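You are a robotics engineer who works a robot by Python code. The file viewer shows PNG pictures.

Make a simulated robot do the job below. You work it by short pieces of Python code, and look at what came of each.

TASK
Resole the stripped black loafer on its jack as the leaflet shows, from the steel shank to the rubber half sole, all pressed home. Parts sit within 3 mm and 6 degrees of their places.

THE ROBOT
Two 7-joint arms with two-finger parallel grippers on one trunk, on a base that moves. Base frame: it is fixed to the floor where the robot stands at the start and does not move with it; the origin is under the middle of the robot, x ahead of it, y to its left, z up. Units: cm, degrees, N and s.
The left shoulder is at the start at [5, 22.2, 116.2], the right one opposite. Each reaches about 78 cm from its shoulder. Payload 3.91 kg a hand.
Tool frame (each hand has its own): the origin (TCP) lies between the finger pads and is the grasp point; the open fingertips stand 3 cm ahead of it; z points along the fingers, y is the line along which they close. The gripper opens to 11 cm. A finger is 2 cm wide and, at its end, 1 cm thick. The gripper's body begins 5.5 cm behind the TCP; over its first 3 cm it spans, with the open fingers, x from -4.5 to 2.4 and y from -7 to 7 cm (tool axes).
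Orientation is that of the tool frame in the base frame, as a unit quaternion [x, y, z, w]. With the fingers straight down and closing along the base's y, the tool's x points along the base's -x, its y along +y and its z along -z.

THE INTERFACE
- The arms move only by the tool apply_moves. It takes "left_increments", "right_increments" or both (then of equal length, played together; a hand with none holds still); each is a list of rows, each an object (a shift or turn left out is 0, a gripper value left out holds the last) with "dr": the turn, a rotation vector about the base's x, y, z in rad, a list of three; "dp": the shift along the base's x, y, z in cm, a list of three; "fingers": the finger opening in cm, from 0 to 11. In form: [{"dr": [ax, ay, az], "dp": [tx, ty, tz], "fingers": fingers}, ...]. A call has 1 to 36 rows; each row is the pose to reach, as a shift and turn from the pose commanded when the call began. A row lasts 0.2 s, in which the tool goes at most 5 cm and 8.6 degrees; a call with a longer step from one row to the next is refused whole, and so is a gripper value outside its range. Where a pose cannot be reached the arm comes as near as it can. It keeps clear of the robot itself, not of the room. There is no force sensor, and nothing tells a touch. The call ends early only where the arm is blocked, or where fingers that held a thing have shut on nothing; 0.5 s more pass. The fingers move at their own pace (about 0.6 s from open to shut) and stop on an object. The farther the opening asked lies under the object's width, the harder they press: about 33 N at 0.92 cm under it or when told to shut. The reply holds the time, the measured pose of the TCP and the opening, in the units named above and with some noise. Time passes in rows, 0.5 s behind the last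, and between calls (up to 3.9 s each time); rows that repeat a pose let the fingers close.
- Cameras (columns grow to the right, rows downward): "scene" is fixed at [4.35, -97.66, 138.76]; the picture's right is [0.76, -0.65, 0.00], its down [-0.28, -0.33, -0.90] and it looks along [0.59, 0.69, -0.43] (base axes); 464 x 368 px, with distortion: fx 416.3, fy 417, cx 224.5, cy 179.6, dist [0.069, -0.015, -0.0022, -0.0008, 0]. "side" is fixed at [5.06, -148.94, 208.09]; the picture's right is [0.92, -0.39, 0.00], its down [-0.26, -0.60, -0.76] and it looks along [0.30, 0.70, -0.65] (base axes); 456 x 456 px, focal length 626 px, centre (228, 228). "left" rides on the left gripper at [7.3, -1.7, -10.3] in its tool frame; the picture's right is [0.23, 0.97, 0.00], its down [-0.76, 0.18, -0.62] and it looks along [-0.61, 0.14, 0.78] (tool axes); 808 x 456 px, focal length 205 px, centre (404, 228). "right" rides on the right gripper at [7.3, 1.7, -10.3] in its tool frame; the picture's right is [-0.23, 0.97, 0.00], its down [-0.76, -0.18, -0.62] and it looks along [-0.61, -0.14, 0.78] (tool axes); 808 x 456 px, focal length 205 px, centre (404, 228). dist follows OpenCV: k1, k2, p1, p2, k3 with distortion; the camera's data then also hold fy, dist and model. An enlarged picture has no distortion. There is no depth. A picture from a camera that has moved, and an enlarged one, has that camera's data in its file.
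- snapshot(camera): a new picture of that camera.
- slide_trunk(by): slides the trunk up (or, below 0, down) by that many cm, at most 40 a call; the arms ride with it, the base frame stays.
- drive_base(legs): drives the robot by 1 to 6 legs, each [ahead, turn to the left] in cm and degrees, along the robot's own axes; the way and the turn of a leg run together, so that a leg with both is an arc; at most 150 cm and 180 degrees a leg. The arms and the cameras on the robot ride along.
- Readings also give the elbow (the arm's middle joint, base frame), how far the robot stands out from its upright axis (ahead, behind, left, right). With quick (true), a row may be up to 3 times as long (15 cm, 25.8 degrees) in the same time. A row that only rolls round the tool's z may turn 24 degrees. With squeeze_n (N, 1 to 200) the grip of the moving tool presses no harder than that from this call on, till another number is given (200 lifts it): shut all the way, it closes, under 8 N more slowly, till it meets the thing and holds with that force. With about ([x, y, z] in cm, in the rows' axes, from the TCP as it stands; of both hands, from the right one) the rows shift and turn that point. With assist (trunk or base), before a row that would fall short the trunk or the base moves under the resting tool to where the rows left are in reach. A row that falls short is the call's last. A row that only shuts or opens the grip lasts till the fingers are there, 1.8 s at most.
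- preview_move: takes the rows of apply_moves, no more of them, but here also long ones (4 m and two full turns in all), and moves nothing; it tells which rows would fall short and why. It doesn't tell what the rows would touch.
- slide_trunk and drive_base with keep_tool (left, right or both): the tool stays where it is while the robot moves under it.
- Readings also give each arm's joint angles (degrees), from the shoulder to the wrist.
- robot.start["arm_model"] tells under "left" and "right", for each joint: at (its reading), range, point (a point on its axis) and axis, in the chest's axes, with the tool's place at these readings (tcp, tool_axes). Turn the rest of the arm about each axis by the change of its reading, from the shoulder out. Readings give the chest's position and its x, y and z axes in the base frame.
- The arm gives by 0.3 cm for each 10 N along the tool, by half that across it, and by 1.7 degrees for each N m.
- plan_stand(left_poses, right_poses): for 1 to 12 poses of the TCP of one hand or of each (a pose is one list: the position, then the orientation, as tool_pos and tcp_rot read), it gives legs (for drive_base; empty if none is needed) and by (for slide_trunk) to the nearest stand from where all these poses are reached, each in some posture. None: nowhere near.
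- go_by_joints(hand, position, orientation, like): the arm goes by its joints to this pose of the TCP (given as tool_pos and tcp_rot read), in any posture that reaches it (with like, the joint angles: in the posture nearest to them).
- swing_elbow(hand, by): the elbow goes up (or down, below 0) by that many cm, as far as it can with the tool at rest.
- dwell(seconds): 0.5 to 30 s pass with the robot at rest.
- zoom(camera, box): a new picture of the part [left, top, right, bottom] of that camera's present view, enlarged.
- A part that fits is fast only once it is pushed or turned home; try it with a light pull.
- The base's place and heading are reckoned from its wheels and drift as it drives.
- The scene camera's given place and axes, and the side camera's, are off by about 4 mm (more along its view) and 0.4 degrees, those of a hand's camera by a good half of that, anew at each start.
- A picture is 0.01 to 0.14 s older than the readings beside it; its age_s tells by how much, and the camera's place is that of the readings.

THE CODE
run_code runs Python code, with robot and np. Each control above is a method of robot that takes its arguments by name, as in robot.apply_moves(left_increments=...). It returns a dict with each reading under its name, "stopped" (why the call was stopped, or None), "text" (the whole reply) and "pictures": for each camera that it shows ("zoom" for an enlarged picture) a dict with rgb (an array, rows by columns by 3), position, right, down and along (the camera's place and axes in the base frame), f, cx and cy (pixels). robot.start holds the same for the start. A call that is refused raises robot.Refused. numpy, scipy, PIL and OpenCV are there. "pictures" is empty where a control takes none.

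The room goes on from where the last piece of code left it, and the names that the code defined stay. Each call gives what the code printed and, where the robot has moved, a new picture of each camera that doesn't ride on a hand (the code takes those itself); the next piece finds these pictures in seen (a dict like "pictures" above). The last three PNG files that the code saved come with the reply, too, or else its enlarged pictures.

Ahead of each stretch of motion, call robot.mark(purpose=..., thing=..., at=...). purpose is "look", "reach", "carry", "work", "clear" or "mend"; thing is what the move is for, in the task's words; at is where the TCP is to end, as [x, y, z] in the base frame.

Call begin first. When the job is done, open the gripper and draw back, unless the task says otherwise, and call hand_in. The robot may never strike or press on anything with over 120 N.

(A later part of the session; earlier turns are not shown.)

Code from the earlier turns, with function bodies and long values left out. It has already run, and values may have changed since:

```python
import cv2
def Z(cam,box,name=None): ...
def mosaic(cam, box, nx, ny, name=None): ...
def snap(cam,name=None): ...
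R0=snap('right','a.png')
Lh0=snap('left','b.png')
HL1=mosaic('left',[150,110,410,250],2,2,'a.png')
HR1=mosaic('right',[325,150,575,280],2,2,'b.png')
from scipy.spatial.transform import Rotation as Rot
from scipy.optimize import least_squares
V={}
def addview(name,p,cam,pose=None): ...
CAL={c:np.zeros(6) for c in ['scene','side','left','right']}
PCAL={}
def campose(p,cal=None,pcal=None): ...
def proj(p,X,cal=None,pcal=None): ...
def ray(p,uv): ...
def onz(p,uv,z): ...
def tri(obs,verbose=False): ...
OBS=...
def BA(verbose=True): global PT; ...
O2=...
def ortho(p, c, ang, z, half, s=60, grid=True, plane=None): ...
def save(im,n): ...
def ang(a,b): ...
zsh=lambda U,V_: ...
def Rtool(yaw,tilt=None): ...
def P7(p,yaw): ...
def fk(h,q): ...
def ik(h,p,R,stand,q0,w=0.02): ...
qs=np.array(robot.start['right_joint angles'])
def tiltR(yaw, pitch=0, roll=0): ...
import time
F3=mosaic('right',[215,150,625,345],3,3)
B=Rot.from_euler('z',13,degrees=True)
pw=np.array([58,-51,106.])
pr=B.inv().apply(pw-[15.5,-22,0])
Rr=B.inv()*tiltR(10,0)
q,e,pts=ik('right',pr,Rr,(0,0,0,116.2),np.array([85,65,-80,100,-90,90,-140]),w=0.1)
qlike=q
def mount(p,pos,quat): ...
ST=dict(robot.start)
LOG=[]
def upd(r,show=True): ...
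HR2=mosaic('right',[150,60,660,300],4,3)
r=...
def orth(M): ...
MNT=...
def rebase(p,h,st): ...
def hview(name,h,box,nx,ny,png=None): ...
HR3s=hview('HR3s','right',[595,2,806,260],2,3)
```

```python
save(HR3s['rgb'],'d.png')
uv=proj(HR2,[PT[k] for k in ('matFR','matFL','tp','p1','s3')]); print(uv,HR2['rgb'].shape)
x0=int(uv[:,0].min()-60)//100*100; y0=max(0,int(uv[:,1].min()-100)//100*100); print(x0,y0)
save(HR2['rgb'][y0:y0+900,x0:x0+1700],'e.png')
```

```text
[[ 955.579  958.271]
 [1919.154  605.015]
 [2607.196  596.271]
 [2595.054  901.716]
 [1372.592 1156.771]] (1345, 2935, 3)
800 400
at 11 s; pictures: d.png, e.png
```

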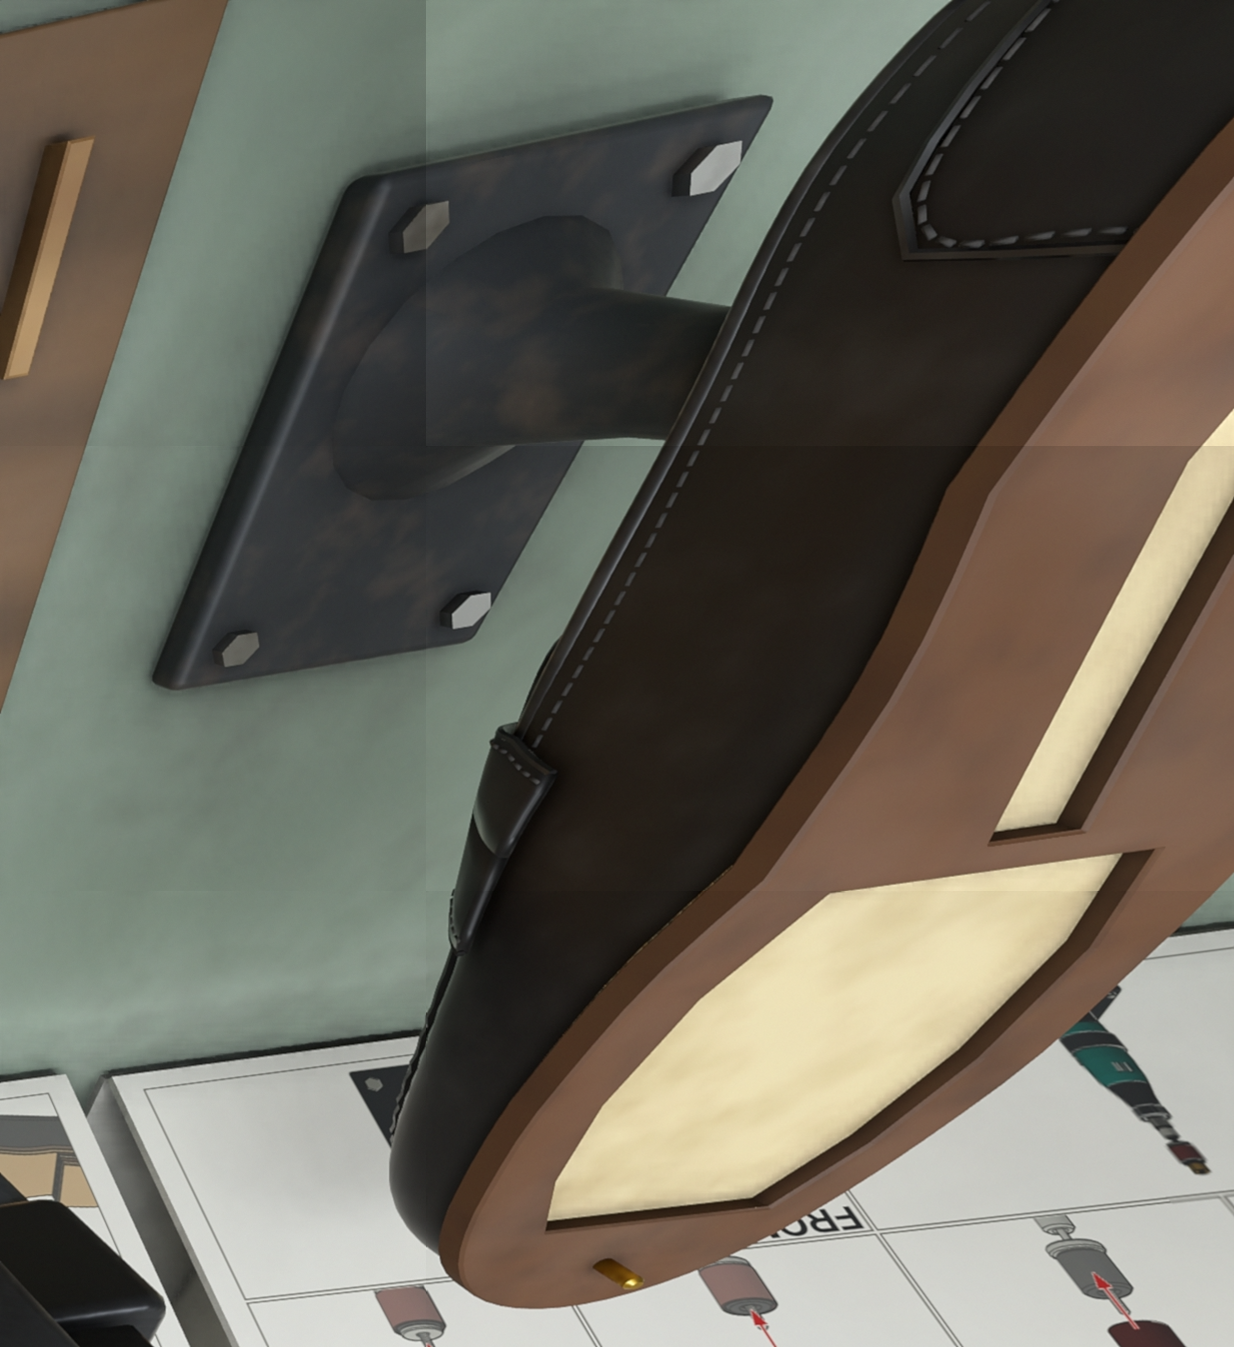

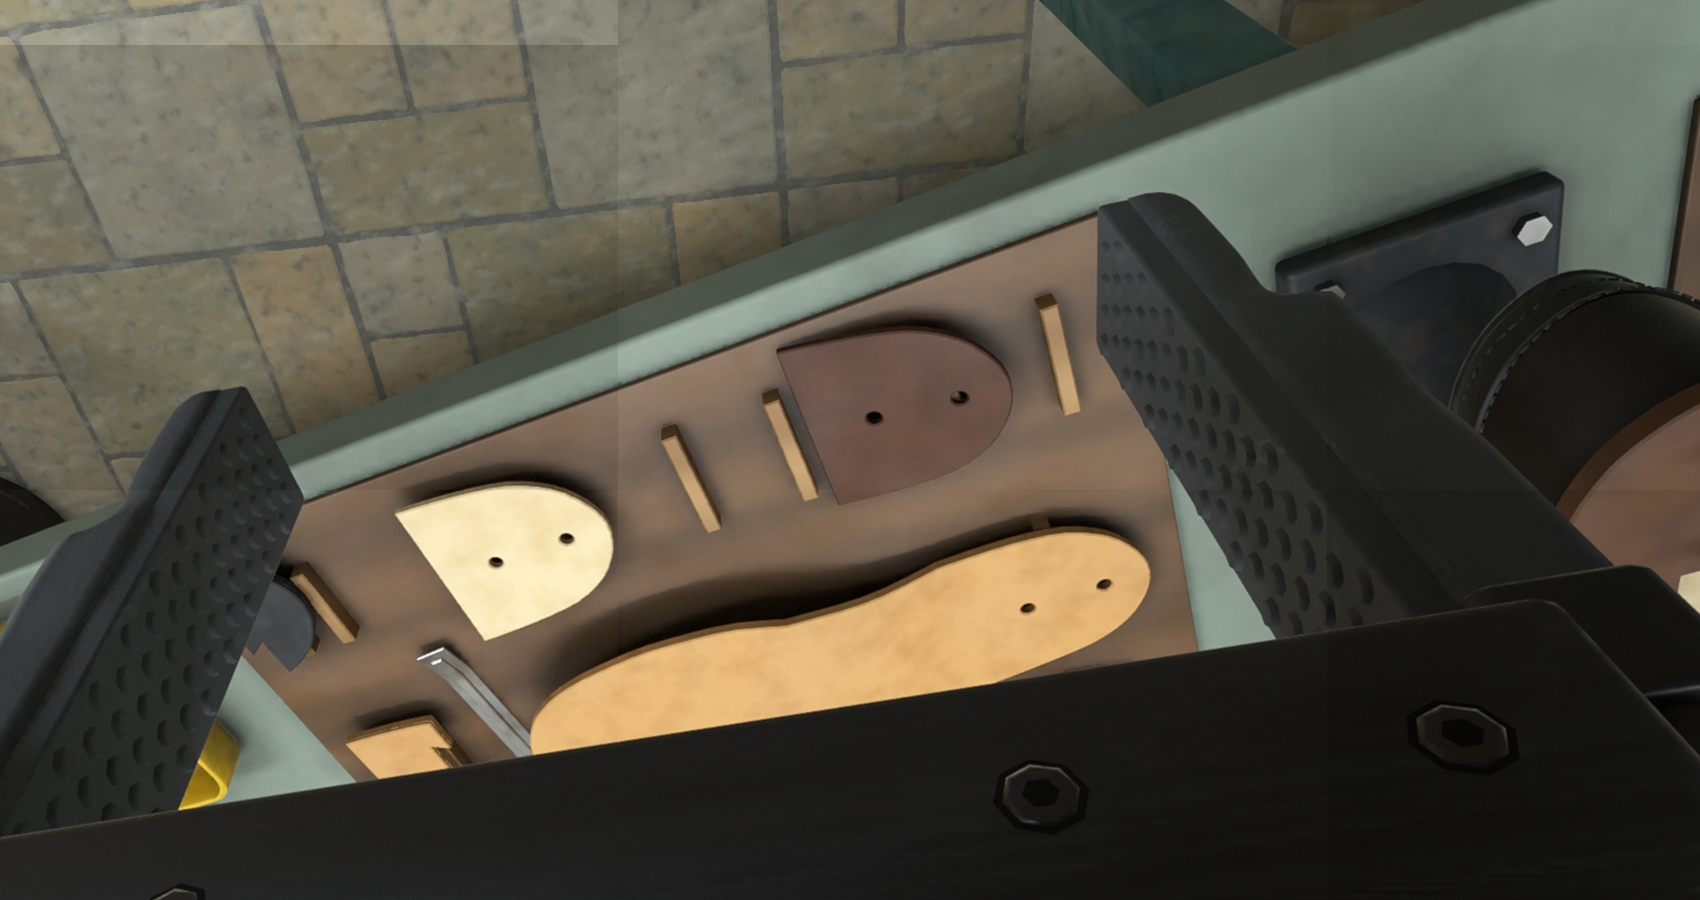

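```python
def add(v,d,off=(0,0)):
    for n,uv in d.items(): OBS.setdefault(n,{})[v]=(uv[0]+off[0],uv[1]+off[1])
for n in O2:
    if n not in ('h2','slNL','slNR'): OBS[n]=dict(O2[n])
for n in ('lA','lD','lE','lG'): OBS[n].pop('HR1')
OBS['lE'].pop('HL1')
add('HR3',{'matFR':(145,377),'matBR':(487,1306),'s1':(1535,768.5),'s2':(1420,791.5),'s3':(727.5,913),'b1':(1517.5,304),'b2':(1367.5,334),'c1':(839.5,469),'c2':(715.5,495),'o1':(617,1138),'o2':(640.5,1208),
 'bN':(1274,152),'bF':(1239,532),'cN':(588,331),'cF':(647,670),'oL':(746,1250),'oR':(571,1264),'lA':(516,827),'lB':(375,843),'lC':(453,1054),'lD':(571,1019),'lE':(557,966),'lF':(537,985),'lG':(503,877),'lH':(531,888),
 'rN':(223,373),'rnN':(255,465),'rtN':(218,453),'rtF':(275,607),'rnF':(296,583),'rF':(325,659),'shNL':(570,688),'shNR':(526,701),'shFR':(613,961),'shFL':(652,952),'k1':(1057,1073),'k2':(1053,1201),'k3':(808,1227),'k4':(795,1118),'h1':(1496,971),'boltFR':(1878,702)})
add('HR3s',{'boltFR':(240,648),'boltFL':(472,610),'boltNL':(716,168),'boltNR':(426,227),'slFR':(988,846),'slFL':(1085,831),'krNR':(829,894),'krNL':(1159,848),'krFR':(546,1232),'krFL':(771,1207),'p3':(634,1281)})
add('HL3',{'p1':(484.5,189.5),'p2':(451.5,289),'p3':(270.5,760.5),'tp':(659.5,306.5),'s1':(123.5,295),'s2':(54,272.5),'boltNR':(381,137),'matBL':(134,594),'slNR':(424,288),'slNL':(466,304),'slFR':(348,519),'slFL':(388,532),'krNR':(287,516),'krNL':(424,561),'krFR':(231,710),'krFL':(345,742),'tpN':(721,233),'tpF':(643,394)})
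add('HL3m',{'matFL':(1454,510),'matBR':(259,1024),'matBL':(1262,1330),'s1':(1247.5,958),'s2':(1161.5,930.5),'s3':(521.5,702),'b1':(1211,577.5),'b2':(1118,537.5),'c1':(682,379.5),'c2':(568,333),'o1':(419.5,893),'o2':(437,981.5),
 'bN':(1057,362),'bF':(1032,637),'cN':(461,129),'cF':(491,448),'oL':(542,1076),'oR':(360,1016),'lB':(178,449),'lD':(376,739),'lA':(338,517),'lG':(316,557),'lH':(349,585),'lF':(340,686),'lE':(365,678),'shNR':(373,410),'shNL':(423,423),'shFR':(448,714),'k1':(865,1038),'k2':(859,1168),'k3':(616,1086),'k4':(609,962),'h1':(1234,1127),'h4':(982,1045),'rF':(150,243),'rtF':(103,164),'rnF':(130,152)})
add('HR2',{'s1':(1104,584),'s2':(1028,608),'b1':(959.5,397.5),'b2':(874,417.5),'c1':(567,538.5),'c2':(496,562),'boltNL':(1534,229),'cN':(395,514),'cF':(486,641),'bN':(777,352),'bF':(838,505),'shNR':(417,658),'shNL':(442,648),'lB':(346,744)},(800,400))
add('HL1',{'tpN':(1498,327),'tpF':(1486,477),'slNL':(1184,509)}); add('HR1',{'tpN':(1481,108),'tpF':(1463,281)}); add('S1',{'tpN':(126,538),'slNR':(366,311)}); add('S2',{'tpN':(79,490),'slNR':(311,371)})
CAL['G']=np.zeros(6)
def campose(p,cal=None,pcal=None):
    cal=CAL if cal is None else cal; pcal=PCAL if pcal is None else pcal
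    if 'fix' in p: return p['fix']
    if 'R0' not in p: p['R0']=orth(np.array([p['right'],p['down'],p['along']]).T)
    R=p['R0']; d=cal[p['cam']]+pcal.get(p.get('pose'),0)
    C=np.array(p['position'])+R@d[:3]; R=R@cv2.Rodrigues(d[3:].copy())[0]
    if not p.get('post'):
        G=cv2.Rodrigues(cal['G'][3:].copy())[0]; o=np.array([16,-22,0.]); C=G@(C-o)+o+cal['G'][:3]; R=G@R
    return C,R
def toolview(p,cal=None):
    cal=CAL if cal is None else cal; h=p['cam']; t,R=MNT[h]; d=cal[h]
    q=dict(p); q['fix']=(t+R@d[:3],R@cv2.Rodrigues(d[3:].copy())[0]); return q
FING=[('HR1',[(1008,136),(1008,297),(32,343),(99,466)]),('HR2',[(1899,608),(1899,745),(1045,787),(1103,897)]),('HR3',[(1128,939),(1128,1078),(267,1120),(327,1234)])]
def ex_f(cal,pc,P):
    r=[]
    for v,uv in FING:
        X=onz(toolview(V[v],cal),uv,3.0); r+=[(X[0,0]+X[1,0])/2/.05,(X[2,0]+X[3,0])/2/.05]+list((X[:,1]-[5.495,5.495,-5.495,-5.495])/.05)
    return np.array(r)
def ex_l(cal,pc,P):
    r=[]
    for g in (['matFL','matFR','matBL','matBR'],['boltNL','boltFL','boltFR','boltNR'],['krNL','krNR','krFL','krFR'],['c1','c2'],['p1','p2']):
        z=np.array([P[n][2] for n in g]); r+=list((z-z.mean())/.02)
    return np.array(r)
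EXTRA=[ex_f,ex_l]
def BA(verbose=True,show=None):
    global PT
    names=[n for n in OBS if len(OBS[n])>1]; cams=list(CAL)
    poses=sorted({V[v]['pose'] for n in names for v in OBS[n] if V[v]['pose']})
    x0=np.concatenate([CAL[c] for c in cams]+[PCAL.get(q,np.zeros(6)) for q in poses]+[PT[n] if n in PT else tri(OBS[n]) for n in names])
    d=np.radians
    sig={'scene':[.3,.3,.6]+[d(.3)]*3,'side':[.3,.3,.6]+[d(.3)]*3,'left':[.17,.17,.3]+[d(.17)]*3,'right':[.17,.17,.3]+[d(.17)]*3,'G':[2,2,.02,d(.01),d(.01),d(2)]}
    ps=np.array([.05]*3+[d(.06)]*3)
    byv={}
    for i,n in enumerate(names):
        for v,uv in OBS[n].items(): byv.setdefault(v,[]).append((i,uv))
    byv={v:([i for i,_ in l],np.array([uv for _,uv in l])) for v,l in byv.items()}
    def un(x):
        cal={c:x[6*i:6*i+6] for i,c in enumerate(cams)}; k=6*len(cams)
        pc={q:x[k+6*i:k+6*i+6] for i,q in enumerate(poses)}; k+=6*len(poses)
        return cal,pc,x[k:].reshape(-1,3)
    def fun(x):
        cal,pc,P=un(x); r=[]
        for v,(ii,uv) in byv.items(): r.append(((proj(V[v],P[ii],cal,pc)-uv)/V[v].get('sig',0.9)).ravel())
        r+=[cal[c]/np.array(sig[c]) for c in cams]+[pc[q]/ps for q in poses]
        for f in EXTRA: r.append(f(cal,pc,dict(zip(names,P))))
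        return np.concatenate(r)
    s=least_squares(fun,x0,x_scale='jac',max_nfev=8)
    s=least_squares(fun,s.x,x_scale='jac',loss='soft_l1',f_scale=1.5,max_nfev=10)
    cal,pc,P=un(s.x); CAL.update(cal); PCAL.update(pc); PT=dict(zip(names,P))
    cov=np.linalg.inv(s.jac.T@s.jac); sd=np.sqrt(np.diag(cov))[-3*len(names):].reshape(-1,3)
    if verbose:
        for c in cams: print(c,CAL[c][:3],np.degrees(CAL[c][3:]))
        for q in poses: print(q,PCAL[q][:3],np.degrees(PCAL[q][3:]))
        for n,X,e in zip(names,P,sd):
            res={v:float(np.linalg.norm(proj(V[v],X)-uv).round(1)) for v,uv in OBS[n].items()}
            if show is None or n in show or max(res.values())>4: print(n,X,'sd',e.round(2),{k:v for k,v in res.items() if v>1.6})
print([onz(toolview(V[v],{'right':np.zeros(6)}),uv,3.0) for v,uv in FING])
t=time.time(); BA(); print(time.time()-t)
print([onz(toolview(V[v]),uv,3.0) for v,uv in FING][2])
for v in ('HR1','HR2','HR3','HL1','HL3'): print(v,V[v]['R0'].T@(V[v]['given']-V[v]['position']))
```

```text
[array([[ 0.805,  5.608,  3.   ],
       [-1.17 ,  5.617,  3.   ],
       [ 0.822, -5.596,  3.   ],
       [-1.03 , -5.579,  3.   ]]), array([[ 0.781,  5.618,  3.   ],
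       [-1.141,  5.628,  3.   ],
       [ 0.827, -5.595,  3.   ],
       [-1.064, -5.605,  3.   ]]), array([[ 0.779,  5.603,  3.   ],
       [-1.156,  5.612,  3.   ],
       [ 0.816, -5.614,  3.   ],
       [-1.132, -5.627,  3.   ]])]
scene [-0.182  0.202 -0.21 ] [0.101 0.344 0.161]
side [0.074 0.238 0.708] [ 0.249 -0.005  0.009]
left [-0.155 -0.055 -0.306] [ 0.204  0.037 -0.052]
right [-0.07  -0.146  0.208] [ 0.057  0.121 -0.059]
G [0.444 0.024 0.006] [ 0.002  0.    -0.042]
l0 [-0.072  0.039 -0.031] [ 0.011 -0.051 -0.039]
l11.0 [ 0.048 -0.046  0.022] [0.009 0.059 0.031]
r0 [-0.004  0.013 -0.094] [-0.008  0.021 -0.015]
r0b [ 0.064 -0.039  0.044] [0.048 0.039 0.023]
r11.0 [-0.028  0.034  0.017] [-0.036 -0.039  0.004]
matFL [ 46.344 -25.36   80.022] sd [0.08 0.1  0.15] {}
matFR [ 50.951 -63.944  80.026] sd [0.07 0.08 0.14] {}
matBR [ 81.224 -60.331  80.035] sd [0.14 0.09 0.15] {}
matBL [ 76.667 -21.746  80.011] sd [0.13 0.12 0.15] {'M2': 1.8, 'HL3m': 1.8}
s1 [ 61.604 -26.936  81.484] sd [0.09 0.1  0.14] {}
s2 [ 62.078 -29.995  81.486] sd [0.09 0.09 0.14] {}
s3 [ 64.009 -50.071  83.067] sd [0.08 0.06 0.14] {}
b1 [ 51.245 -31.495  81.512] sd [0.07 0.09 0.14] {}
b2 [ 51.623 -34.512  80.948] sd [0.07 0.08 0.14] {}
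c1 [ 53.574 -46.945  81.379] sd [0.07 0.06 0.14] {}
c2 [ 53.946 -50.021  81.382] sd [0.07 0.06 0.14] {}
o1 [ 72.823 -54.207  81.039] sd [0.11 0.07 0.14] {}
o2 [ 75.85  -53.605  81.103] sd [0.11 0.07 0.14] {}
tp [51.295 -4.944 81.371] sd [0.1  0.17 0.15] {}
p1 [ 48.658 -16.466  96.612] sd [0.08 0.13 0.1 ] {}
p2 [ 51.708 -16.012  96.615] sd [0.08 0.13 0.1 ] {}
p3 [ 71.763 -14.098  96.876] sd [0.12 0.14 0.11] {'HR3s': 1.7}
boltNL [ 50.108 -13.037  81.339] sd [0.09 0.14 0.15] {}
boltFL [ 59.616 -11.898  81.341] sd [0.1  0.14 0.15] {}
boltFR [ 60.333 -18.069  81.339] sd [0.09 0.13 0.15] {}
boltNR [ 50.848 -19.174  81.338] sd [0.08 0.12 0.15] {}
bN [ 48.329 -37.349  80.465] sd [0.07 0.07 0.15] {'M1': 1.9, 'HR1': 2.1}
bF [ 55.532 -36.477  80.481] sd [0.07 0.08 0.15] {'HR3': 4.0}
cN [ 50.656 -52.874  81.35 ] sd [0.07 0.06 0.14] {}
cF [ 57.824 -52.     81.355] sd [0.07 0.06 0.14] {}
oL [ 77.531 -49.693  81.719] sd [0.12 0.07 0.14] {}
oR [ 78.811 -56.547  80.533] sd [0.12 0.08 0.15] {}
lA [ 61.756 -56.162  81.444] sd [0.08 0.07 0.14] {}
lB [ 61.98  -60.369  81.521] sd [0.08 0.07 0.14] {'M1': 1.9}
lC [ 68.957 -59.291  81.525] sd [0.1  0.08 0.14] {'HR1': 1.7}
lD [ 67.916 -55.217  81.522] sd [0.09 0.07 0.14] {}
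lE [ 66.103 -55.478  81.537] sd [0.09 0.07 0.14] {}
lF [ 66.7   -56.201  81.527] sd [0.09 0.07 0.14] {}
lG [ 63.168 -56.737  81.563] sd [0.08 0.07 0.14] {'HL1': 1.9}
lH [ 63.532 -55.93   81.508] sd [0.08 0.07 0.14] {'HL1': 2.3, 'HR1': 2.4, 'HL3m': 1.9}
rN [ 50.971 -61.556  81.469] sd [0.07 0.07 0.14] {}
rnN [ 52.81  -61.313  81.57 ] sd [0.07 0.08 0.14] {'HR3': 2.2}
rtN [ 52.496 -62.165  81.464] sd [0.07 0.08 0.14] {'M2': 2.8}
rtF [ 55.796 -61.641  81.533] sd [0.07 0.07 0.14] {}
rnF [ 55.265 -60.964  81.519] sd [0.08 0.07 0.14] {'M1': 2.5, 'HR3': 1.7, 'HL3m': 3.6}
rF [ 57.078 -60.651  81.536] sd [0.07 0.07 0.14] {'M2': 2.0}
shNL [ 58.273 -54.232  80.695] sd [0.07 0.06 0.14] {}
shNR [ 58.556 -55.51   80.769] sd [0.07 0.06 0.14] {}
shFR [ 66.566 -53.785  80.233] sd [0.09 0.07 0.15] {}
shFL [ 66.291 -52.503  80.22 ] sd [0.09 0.07 0.15] {}
k1 [ 70.838 -39.007  81.269] sd [0.1  0.07 0.14] {}
k2 [ 76.138 -38.379  81.332] sd [0.12 0.08 0.15] {}
k3 [ 76.903 -47.299  81.323] sd [0.12 0.07 0.14] {'HR3': 1.9}
k4 [ 72.158 -47.852  81.322] sd [0.1  0.07 0.14] {}
h1 [ 67.912 -25.494  81.196] sd [0.1  0.11 0.15] {}
h3 [ 76.983 -33.887  81.187] sd [0.15 0.14 0.18] {}
h4 [ 69.197 -34.99   81.238] sd [0.11 0.08 0.15] {'M2': 2.3, 'HR1': 1.8}
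slFL [ 60.519 -14.041  96.141] sd [0.09 0.14 0.1 ] {'S1': 1.9}
slFR [ 60.713 -15.616  96.162] sd [0.09 0.13 0.1 ] {'HL1': 2.0}
krNL [ 60.941 -12.279  96.161] sd [0.09 0.14 0.1 ] {'S2': 1.8}
krNR [ 61.591 -17.728  96.162] sd [0.09 0.12 0.1 ] {}
krFL [ 70.024 -11.512  96.155] sd [0.11 0.15 0.1 ] {'S1': 1.8}
krFR [ 70.57  -16.423  96.173] sd [0.11 0.13 0.1 ] {}
p1b [ 48.637 -16.468  94.652] sd [0.09 0.13 0.11] {}
p2b [ 51.691 -15.999  94.652] sd [0.09 0.13 0.11] {}
p3b [ 71.771 -14.104  96.25 ] sd [0.14 0.18 0.13] {}
slNR [ 52.491 -16.564  94.606] sd [0.08 0.13 0.11] {'S1': 3.0}
slNL [ 52.358 -15.011  94.435] sd [0.09 0.13 0.14] {}
tpN [47.486 -4.281 81.347] sd [0.1  0.17 0.16] {'HL3': 2.1, 'S1': 1.7}
tpF [54.925 -3.408 81.405] sd [0.11 0.17 0.17] {}
1.227198600769043
[[ 0.922  5.486  3.   ]
 [-0.976  5.499  3.   ]
 [ 0.942 -5.509  3.   ]
 [-0.967 -5.517  3.   ]]
HR1 [-0.15   0.045 -0.198]
HR2 [-0.023  0.209  0.082]
HR3 [-0.109  0.23  -0.1  ]
HL1 [-0.174  0.031 -0.036]
HL3 [ 0.084 -0.105 -0.001]
at 11 s; pictures: none, as the robot has not moved
```

```python
addview('Lh0',Lh0,'left','l0'); rebase(Lh0,'left',robot.start); addview('R0',R0,'right','r0'); rebase(R0,'right',robot.start)
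print('drill top',tri({'W':(462,426),'R0':(762,193)},True))
from scipy.spatial.transform import Slerp
from scipy.interpolate import PchipInterpolator
CMD={'right':[np.array([58.69,-50.865,106.0]),tiltR(10.0)],'left':[np.array(ST['left_tool_pos']),Rot.from_quat(ST['left_tcp_rot'])]}
FG={'right':11.,'left':11.}
def ypr(R): return (R*Rot.from_quat([0,1,0,0]).inv()).as_euler('ZYX',degrees=True)
def plan(h,wps,vmax=4.2,wmax=7.8,nmin=1,vend=1.0,blend=2.5):
    """wps: list of (pos,R,fingers or None). Dense polyline with rounded corners, timed with soft start and end."""
    P=[CMD[h][0]]+[np.array(w[0],float) for w in wps]; Rs=[CMD[h][1]]+[w[1] for w in wps]; F=[FG[h]]
    for w in wps: F.append(F[-1] if len(w)<3 or w[2] is None else w[2])
    T=np.r_[0,np.cumsum([max(np.linalg.norm(P[i+1]-P[i])/vmax,np.degrees((Rs[i+1]*Rs[i].inv()).magnitude())/wmax,1e-3) for i in range(len(wps))])]
    s=np.linspace(0,T[-1],801); P=np.array(P)
    lin=lambda t:np.stack([np.interp(t,T,P[:,k]) for k in range(3)],-1)
    b=np.minimum(blend/vmax,np.minimum(s,T[-1]-s))
    D=np.mean([lin(s+b*k) for k in np.linspace(-1,1,15)],0)
    sl=Slerp(T,Rot.concatenate(Rs))
    v=np.minimum(1,np.minimum(np.sqrt(.25**2+.6*s),np.sqrt((vend/vmax/2)**2+.45*(T[-1]-s))))
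    tt=np.r_[0,np.cumsum(np.diff(s)/v[1:])]; n=max(nmin,int(np.ceil(tt[-1])))
    si=np.interp(np.arange(1,n+1)/n*tt[-1],tt,s).clip(0,T[-1])
    return [(np.array([np.interp(t,s,D[:,k]) for k in range(3)]),sl(t),float(np.interp(t,T,F))) for t in si]
def rows(h,pl):
    p0,R0_=CMD[h]; out=[]; last=FG[h]
    for i,(p,R,f) in enumerate(pl):
        d={'dp':[float(v) for v in p-p0],'dr':[float(v) for v in (R*R0_.inv()).as_rotvec()]}
        if abs(f-pl[-1][2])<0.35: f=pl[-1][2] if abs(f-FG[h])>1e-6 else f
        if abs(f-last)>=0.3 or (f==pl[-1][2] and f!=last): d['fingers']=float(f); last=f
        out.append(d)
    return out
def run(right=None,left=None,show=True,**kw):
    pls={h:list(p) for h,p in (('right',right),('left',left)) if p}
    n=max(len(p) for p in pls.values())
    for p in pls.values(): p+= [p[-1]]*(n-len(p))
    for k in range(0,n,36):
        r=robot.apply_moves(**{h+'_increments':rows(h,p[k:k+36]) for h,p in pls.items()},**kw); upd(r,False)
        for h,p in pls.items(): e=p[k:k+36][-1]; CMD[h]=[e[0].copy(),e[1]]; FG[h]=e[2]
        LOG[-1]['cmd']=CMD['right'][0].copy()
        if r['stopped']: print('STOPPED',r['text']); break
    if show:
        for h in pls: print(h,'t',r['clock'],'n',n,'cmd',CMD[h][0],ypr(CMD[h][1]).round(2),'err',np.array(r[h+'_tool_pos'])-CMD[h][0],'ypr',ypr(Rot.from_quat(r[h+'_tcp_rot'])).round(2),'w',r[h+'_width'],'q',r[h+'_joint angles'],'elb',r[h+'_elbow'],'chest',r['chest position'])
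    return r
def prev(h,pl): print(len(pl),robot.preview_move(**{h+'_increments':rows(h,pl[:36])})['text'])
stand=(16.25,-21.88,13,116.2)
shp=np.array([PT['p1']+[-2,0,3],PT['p1']+[-2,0,-2],PT['slFL'],PT['p3']+[2,0,-1],PT['p3']+[2,-3,4]])
ql=np.array(ST['left_joint angles'])
for p,R in [((47,10,112),tiltR(10,-20,-15)),((47,10,112),tiltR(0,-25,-20)),((48,11,112),tiltR(-10,-30,-15)),((47,11,112),tiltR(20,-15,-25))]:
    q,e,pts=ik('left',p,R,stand,ql,w=.1)
    cam=dict(f=204.7,cx=404,cy=228,fix=(p+R.apply(MNT['left'][0]),R.as_matrix()@MNT['left'][1]))
    print(q.round(0),round(e,2),pts[3].round(0),cam['fix'][0],proj(cam,shp).round(0).tolist(),'tip',p+R.apply([0,-6.5,3]))
```

```text
res [-0.3 -0.5 -0.5 -0.2]
drill top [52.871 21.636 96.328]
[ 118.   75.  -92.  126.  -74.   82. -132.] 0.0 [ 18.  30. 121.] [ 36.567   9.2   119.266] [[163.0, -32.0], [212.0, -37.0], [266.0, 115.0], [284.0, 174.0], [253.0, 184.0]] tip [ 48.634   3.124 110.858]
[ 114.   80.  -90.  125.  -69.   76. -150.] 0.01 [ 16.  31. 119.] [ 36.048  11.925 118.214] [[221.0, 32.0], [256.0, 16.0], [307.0, 134.0], [328.0, 184.0], [303.0, 195.0]] tip [ 47.252   2.866 111.46 ]
[ 112.   81.  -89.  124.  -70.   74. -161.] 0.01 [ 16.  31. 119.] [ 36.836  14.008 117.347] [[205.0, 54.0], [235.0, 32.0], [306.0, 140.0], [336.0, 186.0], [314.0, 200.0]] tip [ 47.373   3.947 110.947]
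[ 117.   79.  -92.  123.  -68.   79. -130.] 0.0 [ 16.  31. 120.] [ 36.967  10.341 119.821] [[218.0, -72.0], [268.0, -62.0], [284.0, 92.0], [289.0, 154.0], [255.0, 156.0]] tip [ 49.442   4.27  112.027]
at 11 s; pictures: none, as the robot has not moved
```

```python
def e2(a): a=np.radians(a); return np.array([np.cos(a),np.sin(a),0.])
def tcp(tip,R): return np.array(tip,float)-R.apply([0,0,3.])
UP=np.array([0,0,1.])
N=(PT['shNL']+PT['shNR'])/2; Fm=(PT['shFL']+PT['shFR'])/2; ysh=ang(N,Fm)
Rg=tiltR(ysh,11); tip=N+1.05*e2(ysh); tip[2]=80.025+np.sin(np.radians(11))
g=tcp(tip,Rg); hov=g-Rg.apply([0,0,4.2]); print(g,hov)
pr_=plan('right',[(hov,Rg,2.6)],nmin=13)
LP=(np.array([49,15,112.]),tiltR(-5,-30,-25))
pl_=plan('left',[((49,0,122),tiltR(5,-14,-12)),LP])
prev('right',pr_); prev('left',pl_)
```

```text
[ 60.    -54.529  83.161] [ 60.784 -54.361  87.284]
13 every row is in reach
12 every row is in reach
at 11 s; pictures: scene, side
```

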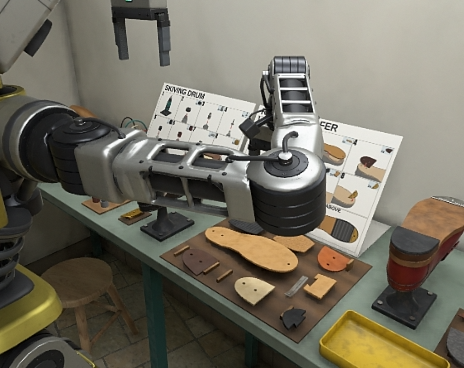

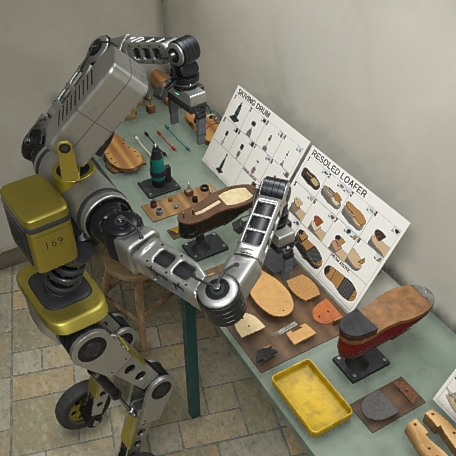

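```python
def mark(p,t,at): robot.mark(purpose=p,thing=t,at=[round(float(v),2) for v in at])
mark('reach','steel shank',g)
r=run(right=pr_,left=pl_)
def over(p,names=None,png=None,extra=None,scale=1):
    im=p['rgb'].copy(); C,R=campose(p)
    items=[(n,PT[n]) for n in (PT if names is None else names)]+list((extra or {}).items())
    for n,X in items:
        if (X-C)@R[:,2]<1: continue
        u,v=proj(p,X)
        if 0<u<im.shape[1] and 0<v<im.shape[0]:
            cv2.circle(im,(int(u*16),int(v*16)),24,(0,255,0),-1,cv2.LINE_AA,4); cv2.putText(im,n,(int(u)+8,int(v)-8),0,.5,(255,0,0),1,cv2.LINE_AA)
    if scale!=1: im=cv2.resize(im,None,fx=scale,fy=scale,interpolation=cv2.INTER_AREA if scale<1 else cv2.INTER_CUBIC)
    if png: save(im,png)
    return im
H=hview('A1','right',[290,60,560,270],2,3); _=over(H,png='a.png'); print(H['rgb'].shape)
_=snap('left','b.png')
```

```text
right t 14.0 n 13 cmd [ 60.784 -54.361  87.284] [12.16 11.    0.  ] err [ 0.096  0.041 -0.024] ypr [11.98 10.63 -0.15] w 2.58 q [76.8, 76.7, -93.8, 99.0, -91.6, 83.9, -156.6] elb [41.02, -67.97, 113.8] chest [16.2, -21.86, 116.17]
left t 14.0 n 13 cmd [ 49.  15. 112.] [ -5. -30. -25.] err [-0.03  0.09 -0.01] ypr [ -4.98 -29.84 -25.13] w 10.99 q [95.3, 83.1, -74.2, 113.0, -62.3, 75.5, -172.5] elb [14.7, 30.66, 117.25] chest [16.2, -21.86, 116.17]
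(1281, 1604, 3)
at 14 s; pictures: scene, side, a.png, b.png
```

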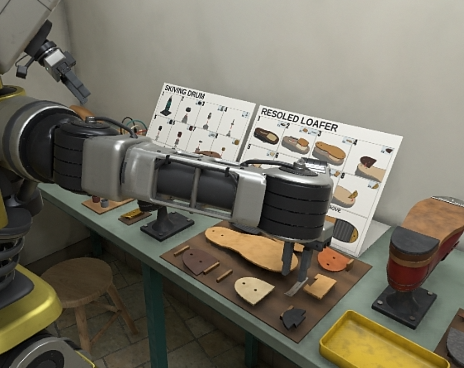

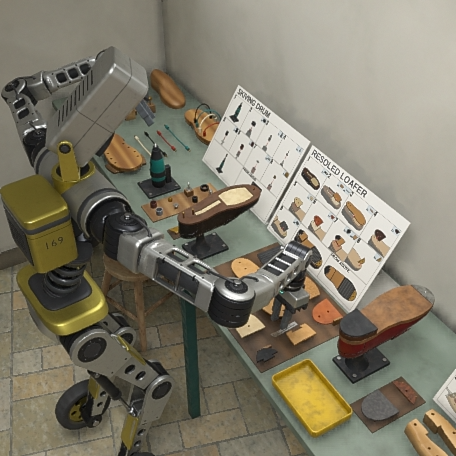

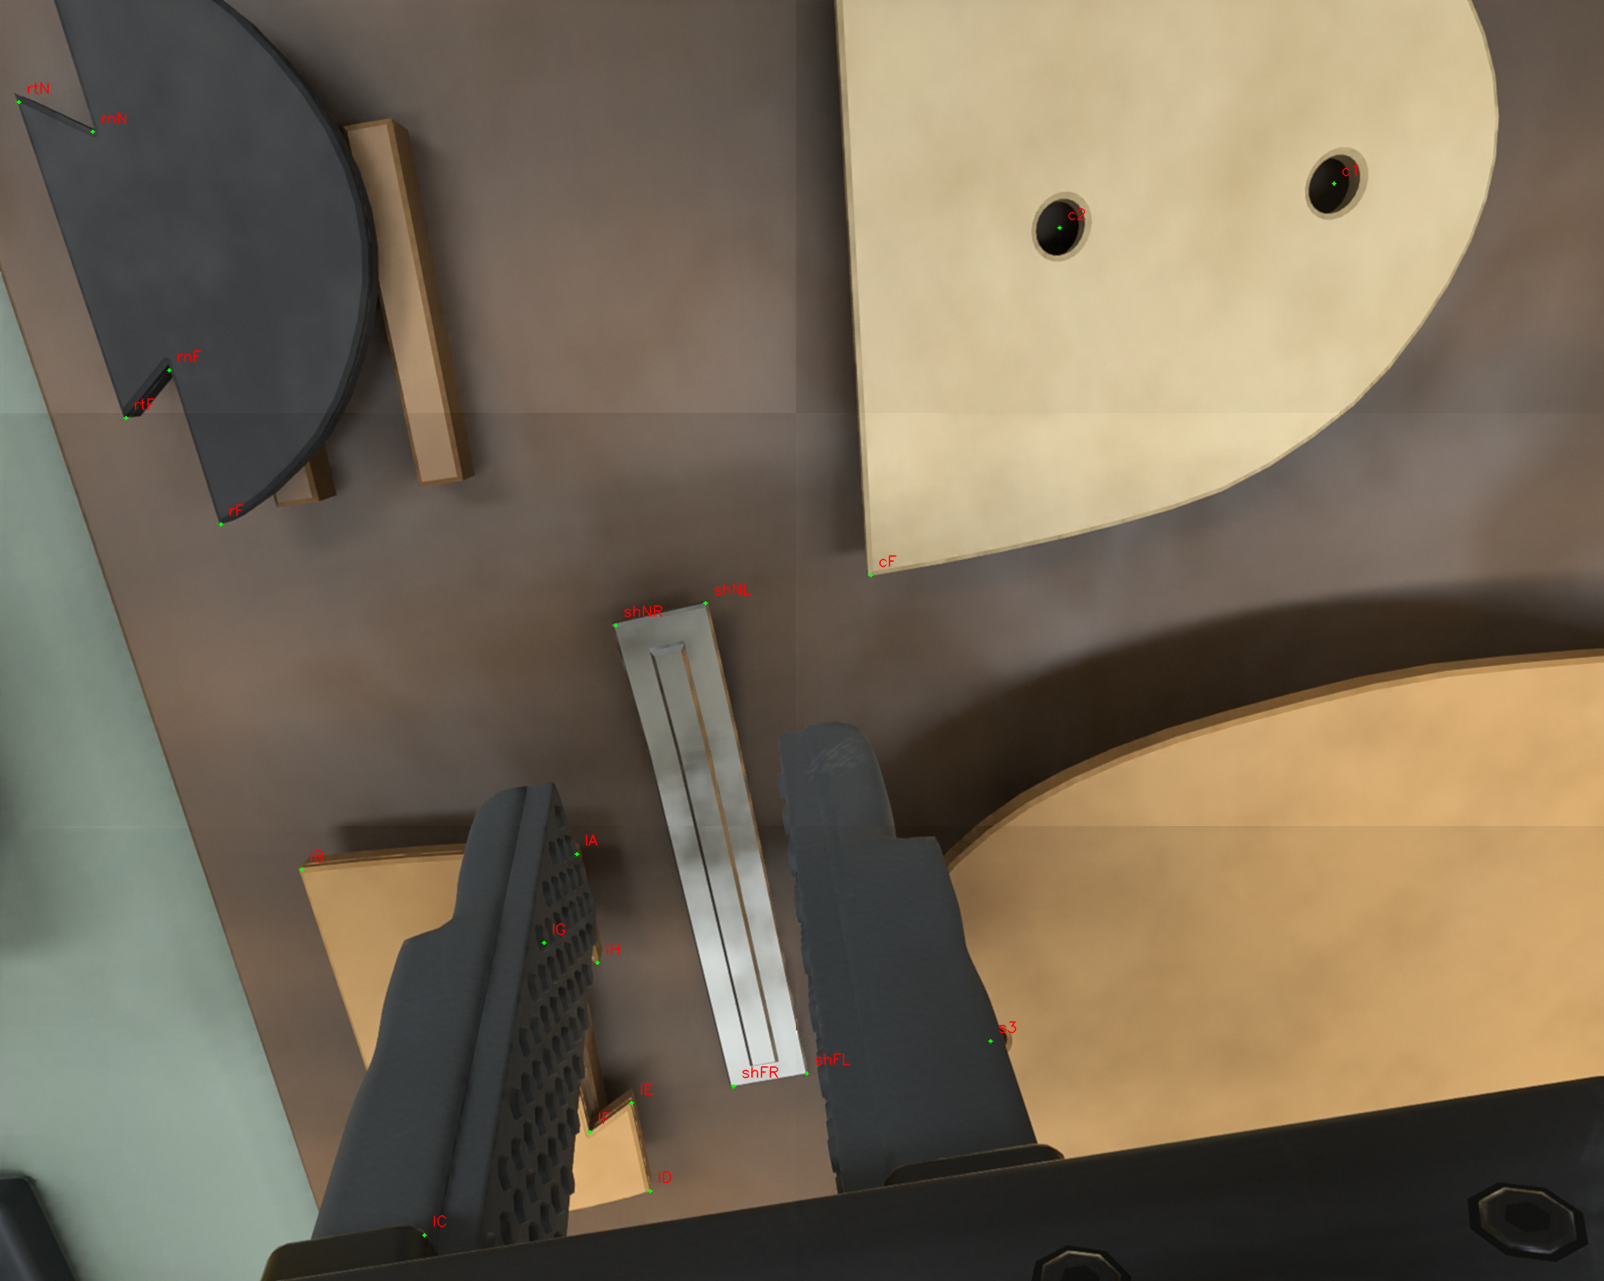

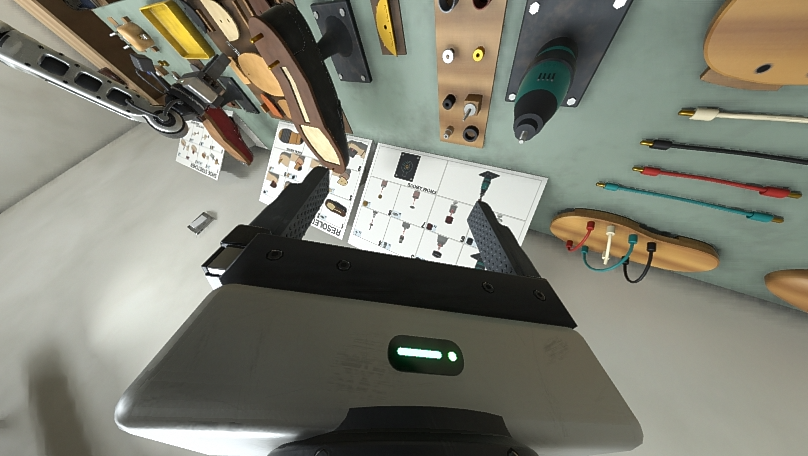

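```python
add('A1',{'c1':(1336,183),'c2':(1061,226.5),'cF':(869,575),'shNL':(706,604),'shNR':(614,625),'shFR':(733,1086),'shFL':(807,1073),'lB':(300,870),'lD':(650,1191),'lF':(589,1133),'rF':(221,523),'rtF':(126,417),'rtN':(16,96)})
H=hview('LP0','left',[235,2,500,185],2,2); _=over(H,png='a.png'); print(H['rgb'].shape)
```

```text
(902, 1454, 3)
at 14 s; pictures: a.png
```

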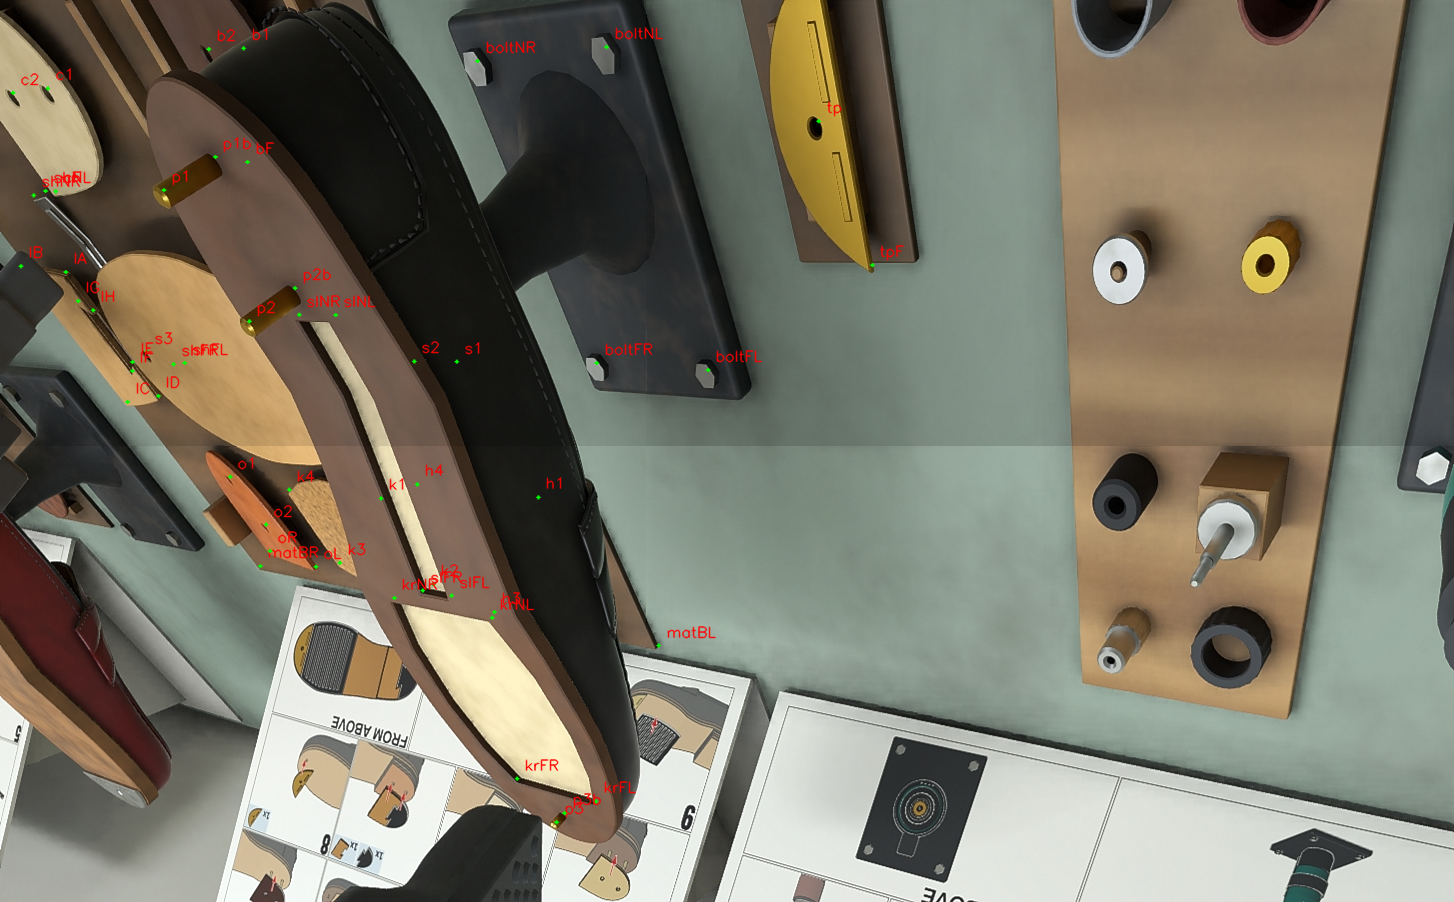

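```python
add('LP0',{'boltNR':(473,68),'boltNL':(602,55),'boltFR':(594,368),'boltFL':(705,375),'tp':(815,128),'tpF':(870,272),'c1':(48,94),'c2':(14,98),'p1':(162,198),'p2':(248,327),'slNR':(297,321),'slNL':(329,322),'slFR':(421,595),'slFL':(450,600),'krNR':(393,602),'krNL':(490,622),'krFR':(515,782),'krFL':(595,805),'matBL':(656,649)})
BA(show=['matFR','shNL','shNR','shFL','shFR','p1','p2','p3','slNL','slNR','slFL','slFR'])
def truepose(p):
    C,R=campose(p); t,Rm=toolview(p)['fix']; Rt=R@Rm.T; return C-Rt@t,Rot.from_matrix(Rt)
def fkpose(st,h='right'):
    a,b,_=fk(h,st[h+'_joint angles']); A=np.array(st['chest axes']).T; return A@a+st['chest position'],Rot.from_matrix(A@b)
for v in ('HR3','A1'):
    a,b=truepose(V[v]); c,d=fkpose(V[v]['st']); print(v,a,ypr(b),'read',V[v]['tp'],ypr(V[v]['tR']),'fk',c,ypr(d))
```

```text
scene [-0.229  0.192 -0.082] [0.116 0.325 0.151]
side [0.024 0.254 1.011] [ 0.263 -0.017 -0.009]
left [-0.2   -0.12  -0.323] [ 0.217  0.035 -0.054]
right [-0.073 -0.146  0.19 ] [ 0.054  0.134 -0.072]
G [ 0.529 -0.001  0.006] [ 0.003  0.    -0.071]
l0 [-0.091  0.055 -0.027] [-0.    -0.035 -0.054]
l11.0 [ 0.03  -0.022  0.038] [-0.025  0.054  0.033]
l14.0 [ 0.017 -0.036 -0.017] [ 0.052 -0.009  0.009]
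r0 [-0.006  0.007 -0.08 ] [-0.003  0.019 -0.018]
r0b [ 0.064 -0.044  0.032] [0.047 0.033 0.025]
r11.0 [-0.031  0.05   0.011] [-0.029 -0.051  0.023]
r14.0 [-0.004  0.005 -0.013] [-0.012  0.014 -0.023]
matFR [ 50.946 -63.918  80.138] sd [0.05 0.05 0.07] {}
p1 [ 48.662 -16.551  96.69 ] sd [0.06 0.07 0.05] {}
p2 [ 51.701 -16.093  96.685] sd [0.06 0.07 0.06] {}
p3 [ 71.717 -14.185  96.95 ] sd [0.07 0.09 0.06] {'HR3s': 1.7}
shNL [ 58.264 -54.224  80.801] sd [0.05 0.04 0.07] {}
shNR [ 58.539 -55.513  80.873] sd [0.05 0.04 0.07] {}
shFR [ 66.524 -53.782  80.337] sd [0.06 0.04 0.07] {}
shFL [ 66.253 -52.494  80.317] sd [0.06 0.05 0.08] {}
slFL [ 60.5   -14.12   96.213] sd [0.06 0.08 0.06] {'S1': 1.9}
slFR [ 60.694 -15.695  96.235] sd [0.06 0.07 0.05] {'HL1': 2.0}
slNR [ 52.484 -16.65   94.692] sd [0.06 0.07 0.06] {'S1': 2.9}
slNL [ 52.304 -15.103  94.659] sd [0.06 0.08 0.06] {}
HR3 [ 58.719 -50.894 105.957] [10.125 -0.11  -0.057] read [ 58.67 -50.85 105.93] [10.175 -0.087 -0.025] fk [ 58.726 -50.867 105.942] [10.117 -0.049 -0.078]
A1 [ 60.88  -54.32   87.275] [11.968 10.617 -0.137] read [ 60.88 -54.32  87.26] [11.94  10.627 -0.137] fk [ 60.867 -54.295  87.263] [12.006 10.635 -0.205]
at 14 s; pictures: none, as the robot has not moved
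```

```python
def meas(st=None,h='right'):
    st=ST if st is None else st
    a,b=fkpose(st,h); return (a+np.array(st[h+'_tool_pos']))/2, Rot.concatenate([b,Rot.from_quat(st[h+'_tcp_rot'])]).mean()
def grip(w,sq=None):
    kw={} if sq is None else {'squeeze_n':sq}
    r=robot.apply_moves(right_increments=[{'fingers':float(w)}],**kw); upd(r,False); FG['right']=float(w)
    print('grip',r['clock'],r['stopped'],r['right_width'],'err',meas()[0]-CMD['right'][0]); return r
N=(PT['shNL']+PT['shNR'])/2; Fm=(PT['shFL']+PT['shFR'])/2; ysh=ang(N,Fm)
Rg=tiltR(ysh+.1,11); tip=N+1.0*e2(ysh); tip[2]=80.135+np.sin(np.radians(11))-0.07
g=tcp(tip,Rg)
r=run(right=plan('right',[(g,Rg,2.0)],nmin=5,vend=.6))
r=grip(0,10)
H=hview('A2','right',[330,110,490,265],1,2); _=over(H,png='a.png')
_=Z('scene',[265,255,335,315],'b.png')
```

```text
right t 15.3 n 5 cmd [ 59.938 -54.535  83.201] [12.33 11.    0.  ] err [0.022 0.025 0.329] ypr [12.34 10.85  0.02] w 2.01 q [72.1, 75.8, -95.5, 97.8, -93.3, 77.9, -156.9] elb [41.02, -68.23, 113.04] chest [16.15, -21.86, 116.11]
grip 16.3 None 1.39 err [0.065 0.099 0.278]
at 16 s; pictures: scene, side, a.png, b.png
```

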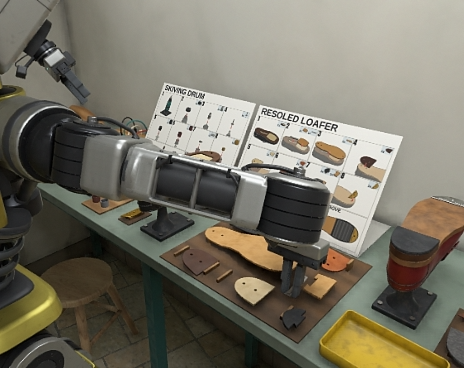

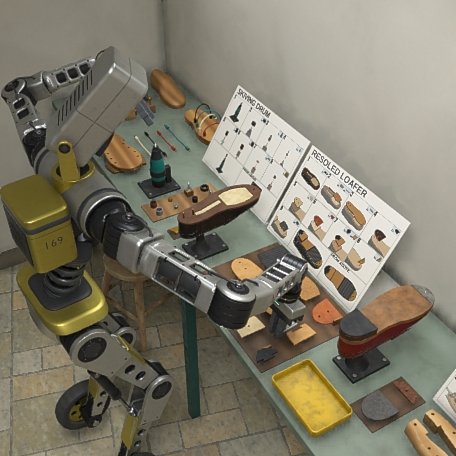

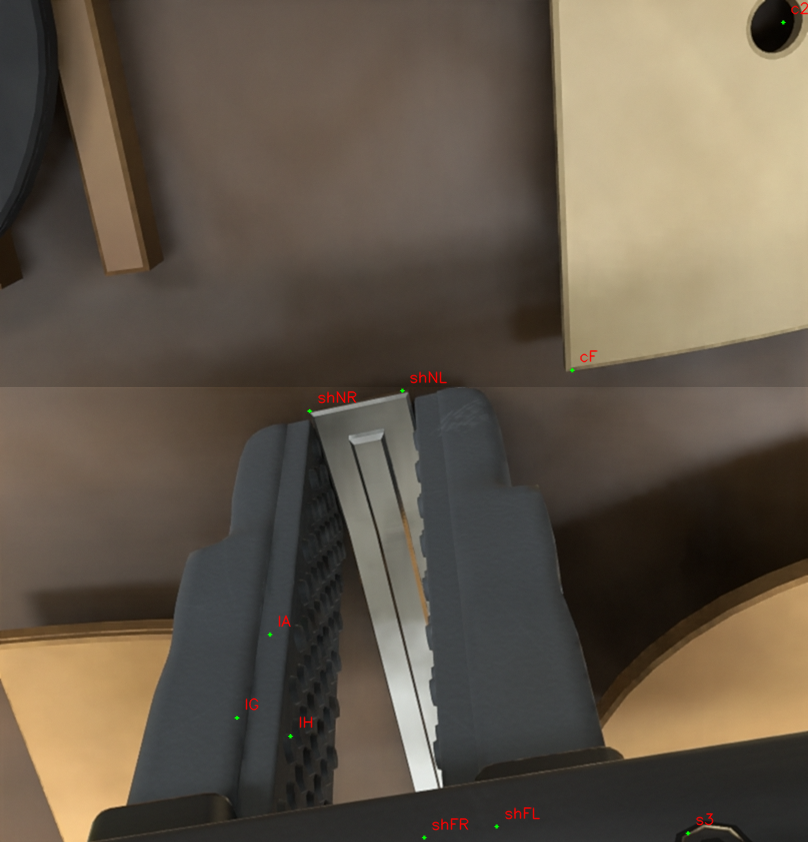

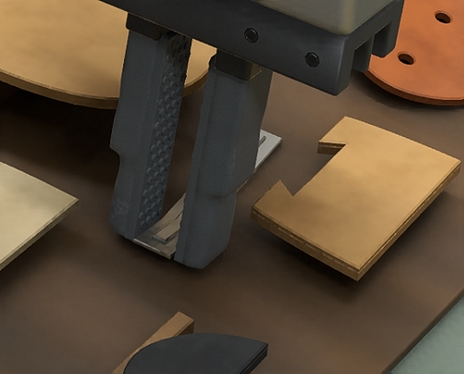

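```python
for cal in (CAL,{'right':np.zeros(6)}):
    for v,uv,w in [('A1',[(779,733),(553,783)],2.58),('A2',[(415,397),(308,420)],1.39),('HR3',[(1128,939),(267,1120)],10.99)]:
        X=onz(toolview(V[v],cal),uv,3.0); print(v,X.ravel(),X[0,1]-X[1,1]-w)
a,b=meas(); ZC=(a+b.apply([-1,0,3]))[2]; print(ZC)
add('A2',{'c2':(775,24),'cF':(567,371)})
def ex_f(cal,pc,P):
    r=[]; off=[]
    for v,uv in FING:
        X=onz(toolview(V[v],cal),uv,3.0); r+=[(X[0,0]+X[1,0])/2/.07,(X[2,0]+X[3,0])/2/.07]; off+=list(np.abs(X[:,1])-5.495)
    for v,uv,w in [('A1',[(779,733),(553,783)],2.58),('A2',[(415,397),(308,420)],1.39)]:
        X=onz(toolview(V[v],cal),uv,3.0); off+=list(np.abs(X[:,1])-w/2)
    off=np.array(off)
    return np.r_[r,(off-off.mean())/.025,(P['matFR'][2]-ZC)/.05]
EXTRA=[ex_f,ex_l]
_rb=rebase
def rebase(p,h,st):
    _rb(p,h,st); a,b=meas(st,h); Rt=Rot.concatenate([b,p['tR']]).mean()
    p['tp']=a;p['tR']=Rt; p['position']=a+Rt.apply(MNT[h][0]); p['R0']=Rt.as_matrix()@MNT[h][1]
for v,p in V.items():
    if p['cam'] in MNT: rebase(p,p['cam'],p['st'])
BA(show=['matFR','shNL','shNR','shFL','shFR','p1','p2','p3','p1b','slNL','slNR','slFL','slFR','krNL'])
print(ex_f(CAL,PCAL,PT))
```

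```text
A1 [ 0.982  1.386  3.     0.955 -1.372  3.   ] 0.17731434935001822
A2 [ 0.973  0.759  3.     0.968 -0.783  3.   ] 0.15194253948106629
HR3 [ 0.927  5.491  3.     0.943 -5.516  3.   ] 0.017005702881247586
A1 [ 0.843  1.422  3.     0.821 -1.388  3.   ] 0.22975709938185673
A2 [ 0.835  0.783  3.     0.833 -0.788  3.   ] 0.18124911248845965
HR3 [ 0.779  5.603  3.     0.816 -5.614  3.   ] 0.22610311744278455
80.34491814537056
scene [-0.243  0.038 -0.324] [0.119 0.338 0.124]
side [-0.029  0.125  0.612] [ 0.263  0.001 -0.029]
left [-0.13  -0.029 -0.584] [ 0.203  0.031 -0.094]
right [-0.067 -0.109 -0.057] [ 0.019  0.118 -0.094]
G [0.433 0.029 0.008] [ 0.001 -0.    -0.03 ]
l0 [-0.022  0.036 -0.029] [ 0.015 -0.027 -0.045]
l11.0 [ 0.041 -0.026  0.001] [-0.017  0.043  0.036]
l14.0 [-0.026 -0.011  0.017] [ 0.022 -0.009 -0.004]
r0 [-0.008  0.02  -0.041] [-0.02   0.013 -0.031]
r0b [ 0.022 -0.021  0.021] [0.032 0.014 0.031]
r11.0 [-0.012  0.045  0.012] [-0.018 -0.02   0.006]
r14.0 [-0.011 -0.012  0.028] [-0.008  0.012 -0.022]
r16.3 [ 0.035 -0.002 -0.028] [0.006 0.009 0.012]
matFR [ 50.868 -63.931  80.302] sd [0.05 0.04 0.04] {}
p1 [ 48.543 -16.476  96.855] sd [0.06 0.06 0.05] {}
p2 [ 51.589 -16.014  96.85 ] sd [0.06 0.06 0.05] {}
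p3 [ 71.638 -14.089  97.126] sd [0.07 0.08 0.06] {}
shNL [ 58.193 -54.215  80.963] sd [0.05 0.03 0.05] {}
shNR [ 58.47  -55.506  81.036] sd [0.05 0.04 0.05] {}
shFR [ 66.467 -53.766  80.501] sd [0.05 0.04 0.05] {}
shFL [ 66.195 -52.476  80.481] sd [0.05 0.04 0.06] {}
slFL [ 60.404 -14.031  96.384] sd [0.06 0.06 0.05] {'S1': 1.9}
slFR [ 60.598 -15.609  96.407] sd [0.06 0.06 0.05] {'HL1': 2.1}
krNL [ 60.823 -12.273  96.404] sd [0.06 0.07 0.05] {'S2': 1.8}
p1b [ 48.526 -16.478  94.898] sd [0.06 0.07 0.06] {}
slNR [ 52.373 -16.571  94.855] sd [0.06 0.06 0.05] {'S1': 2.9}
slNL [ 52.194 -15.023  94.817] sd [0.06 0.07 0.06] {}
[-0.353  0.42  -0.315  0.201 -0.441 -0.355 -0.301  0.281 -0.2   -1.054  0.106  0.706 -0.236 -0.032 -0.502  0.051  0.511  0.84   0.734  0.1   -0.951
 -0.052 -0.85 ]
at 16 s; pictures: none, as the robot has not moved
```

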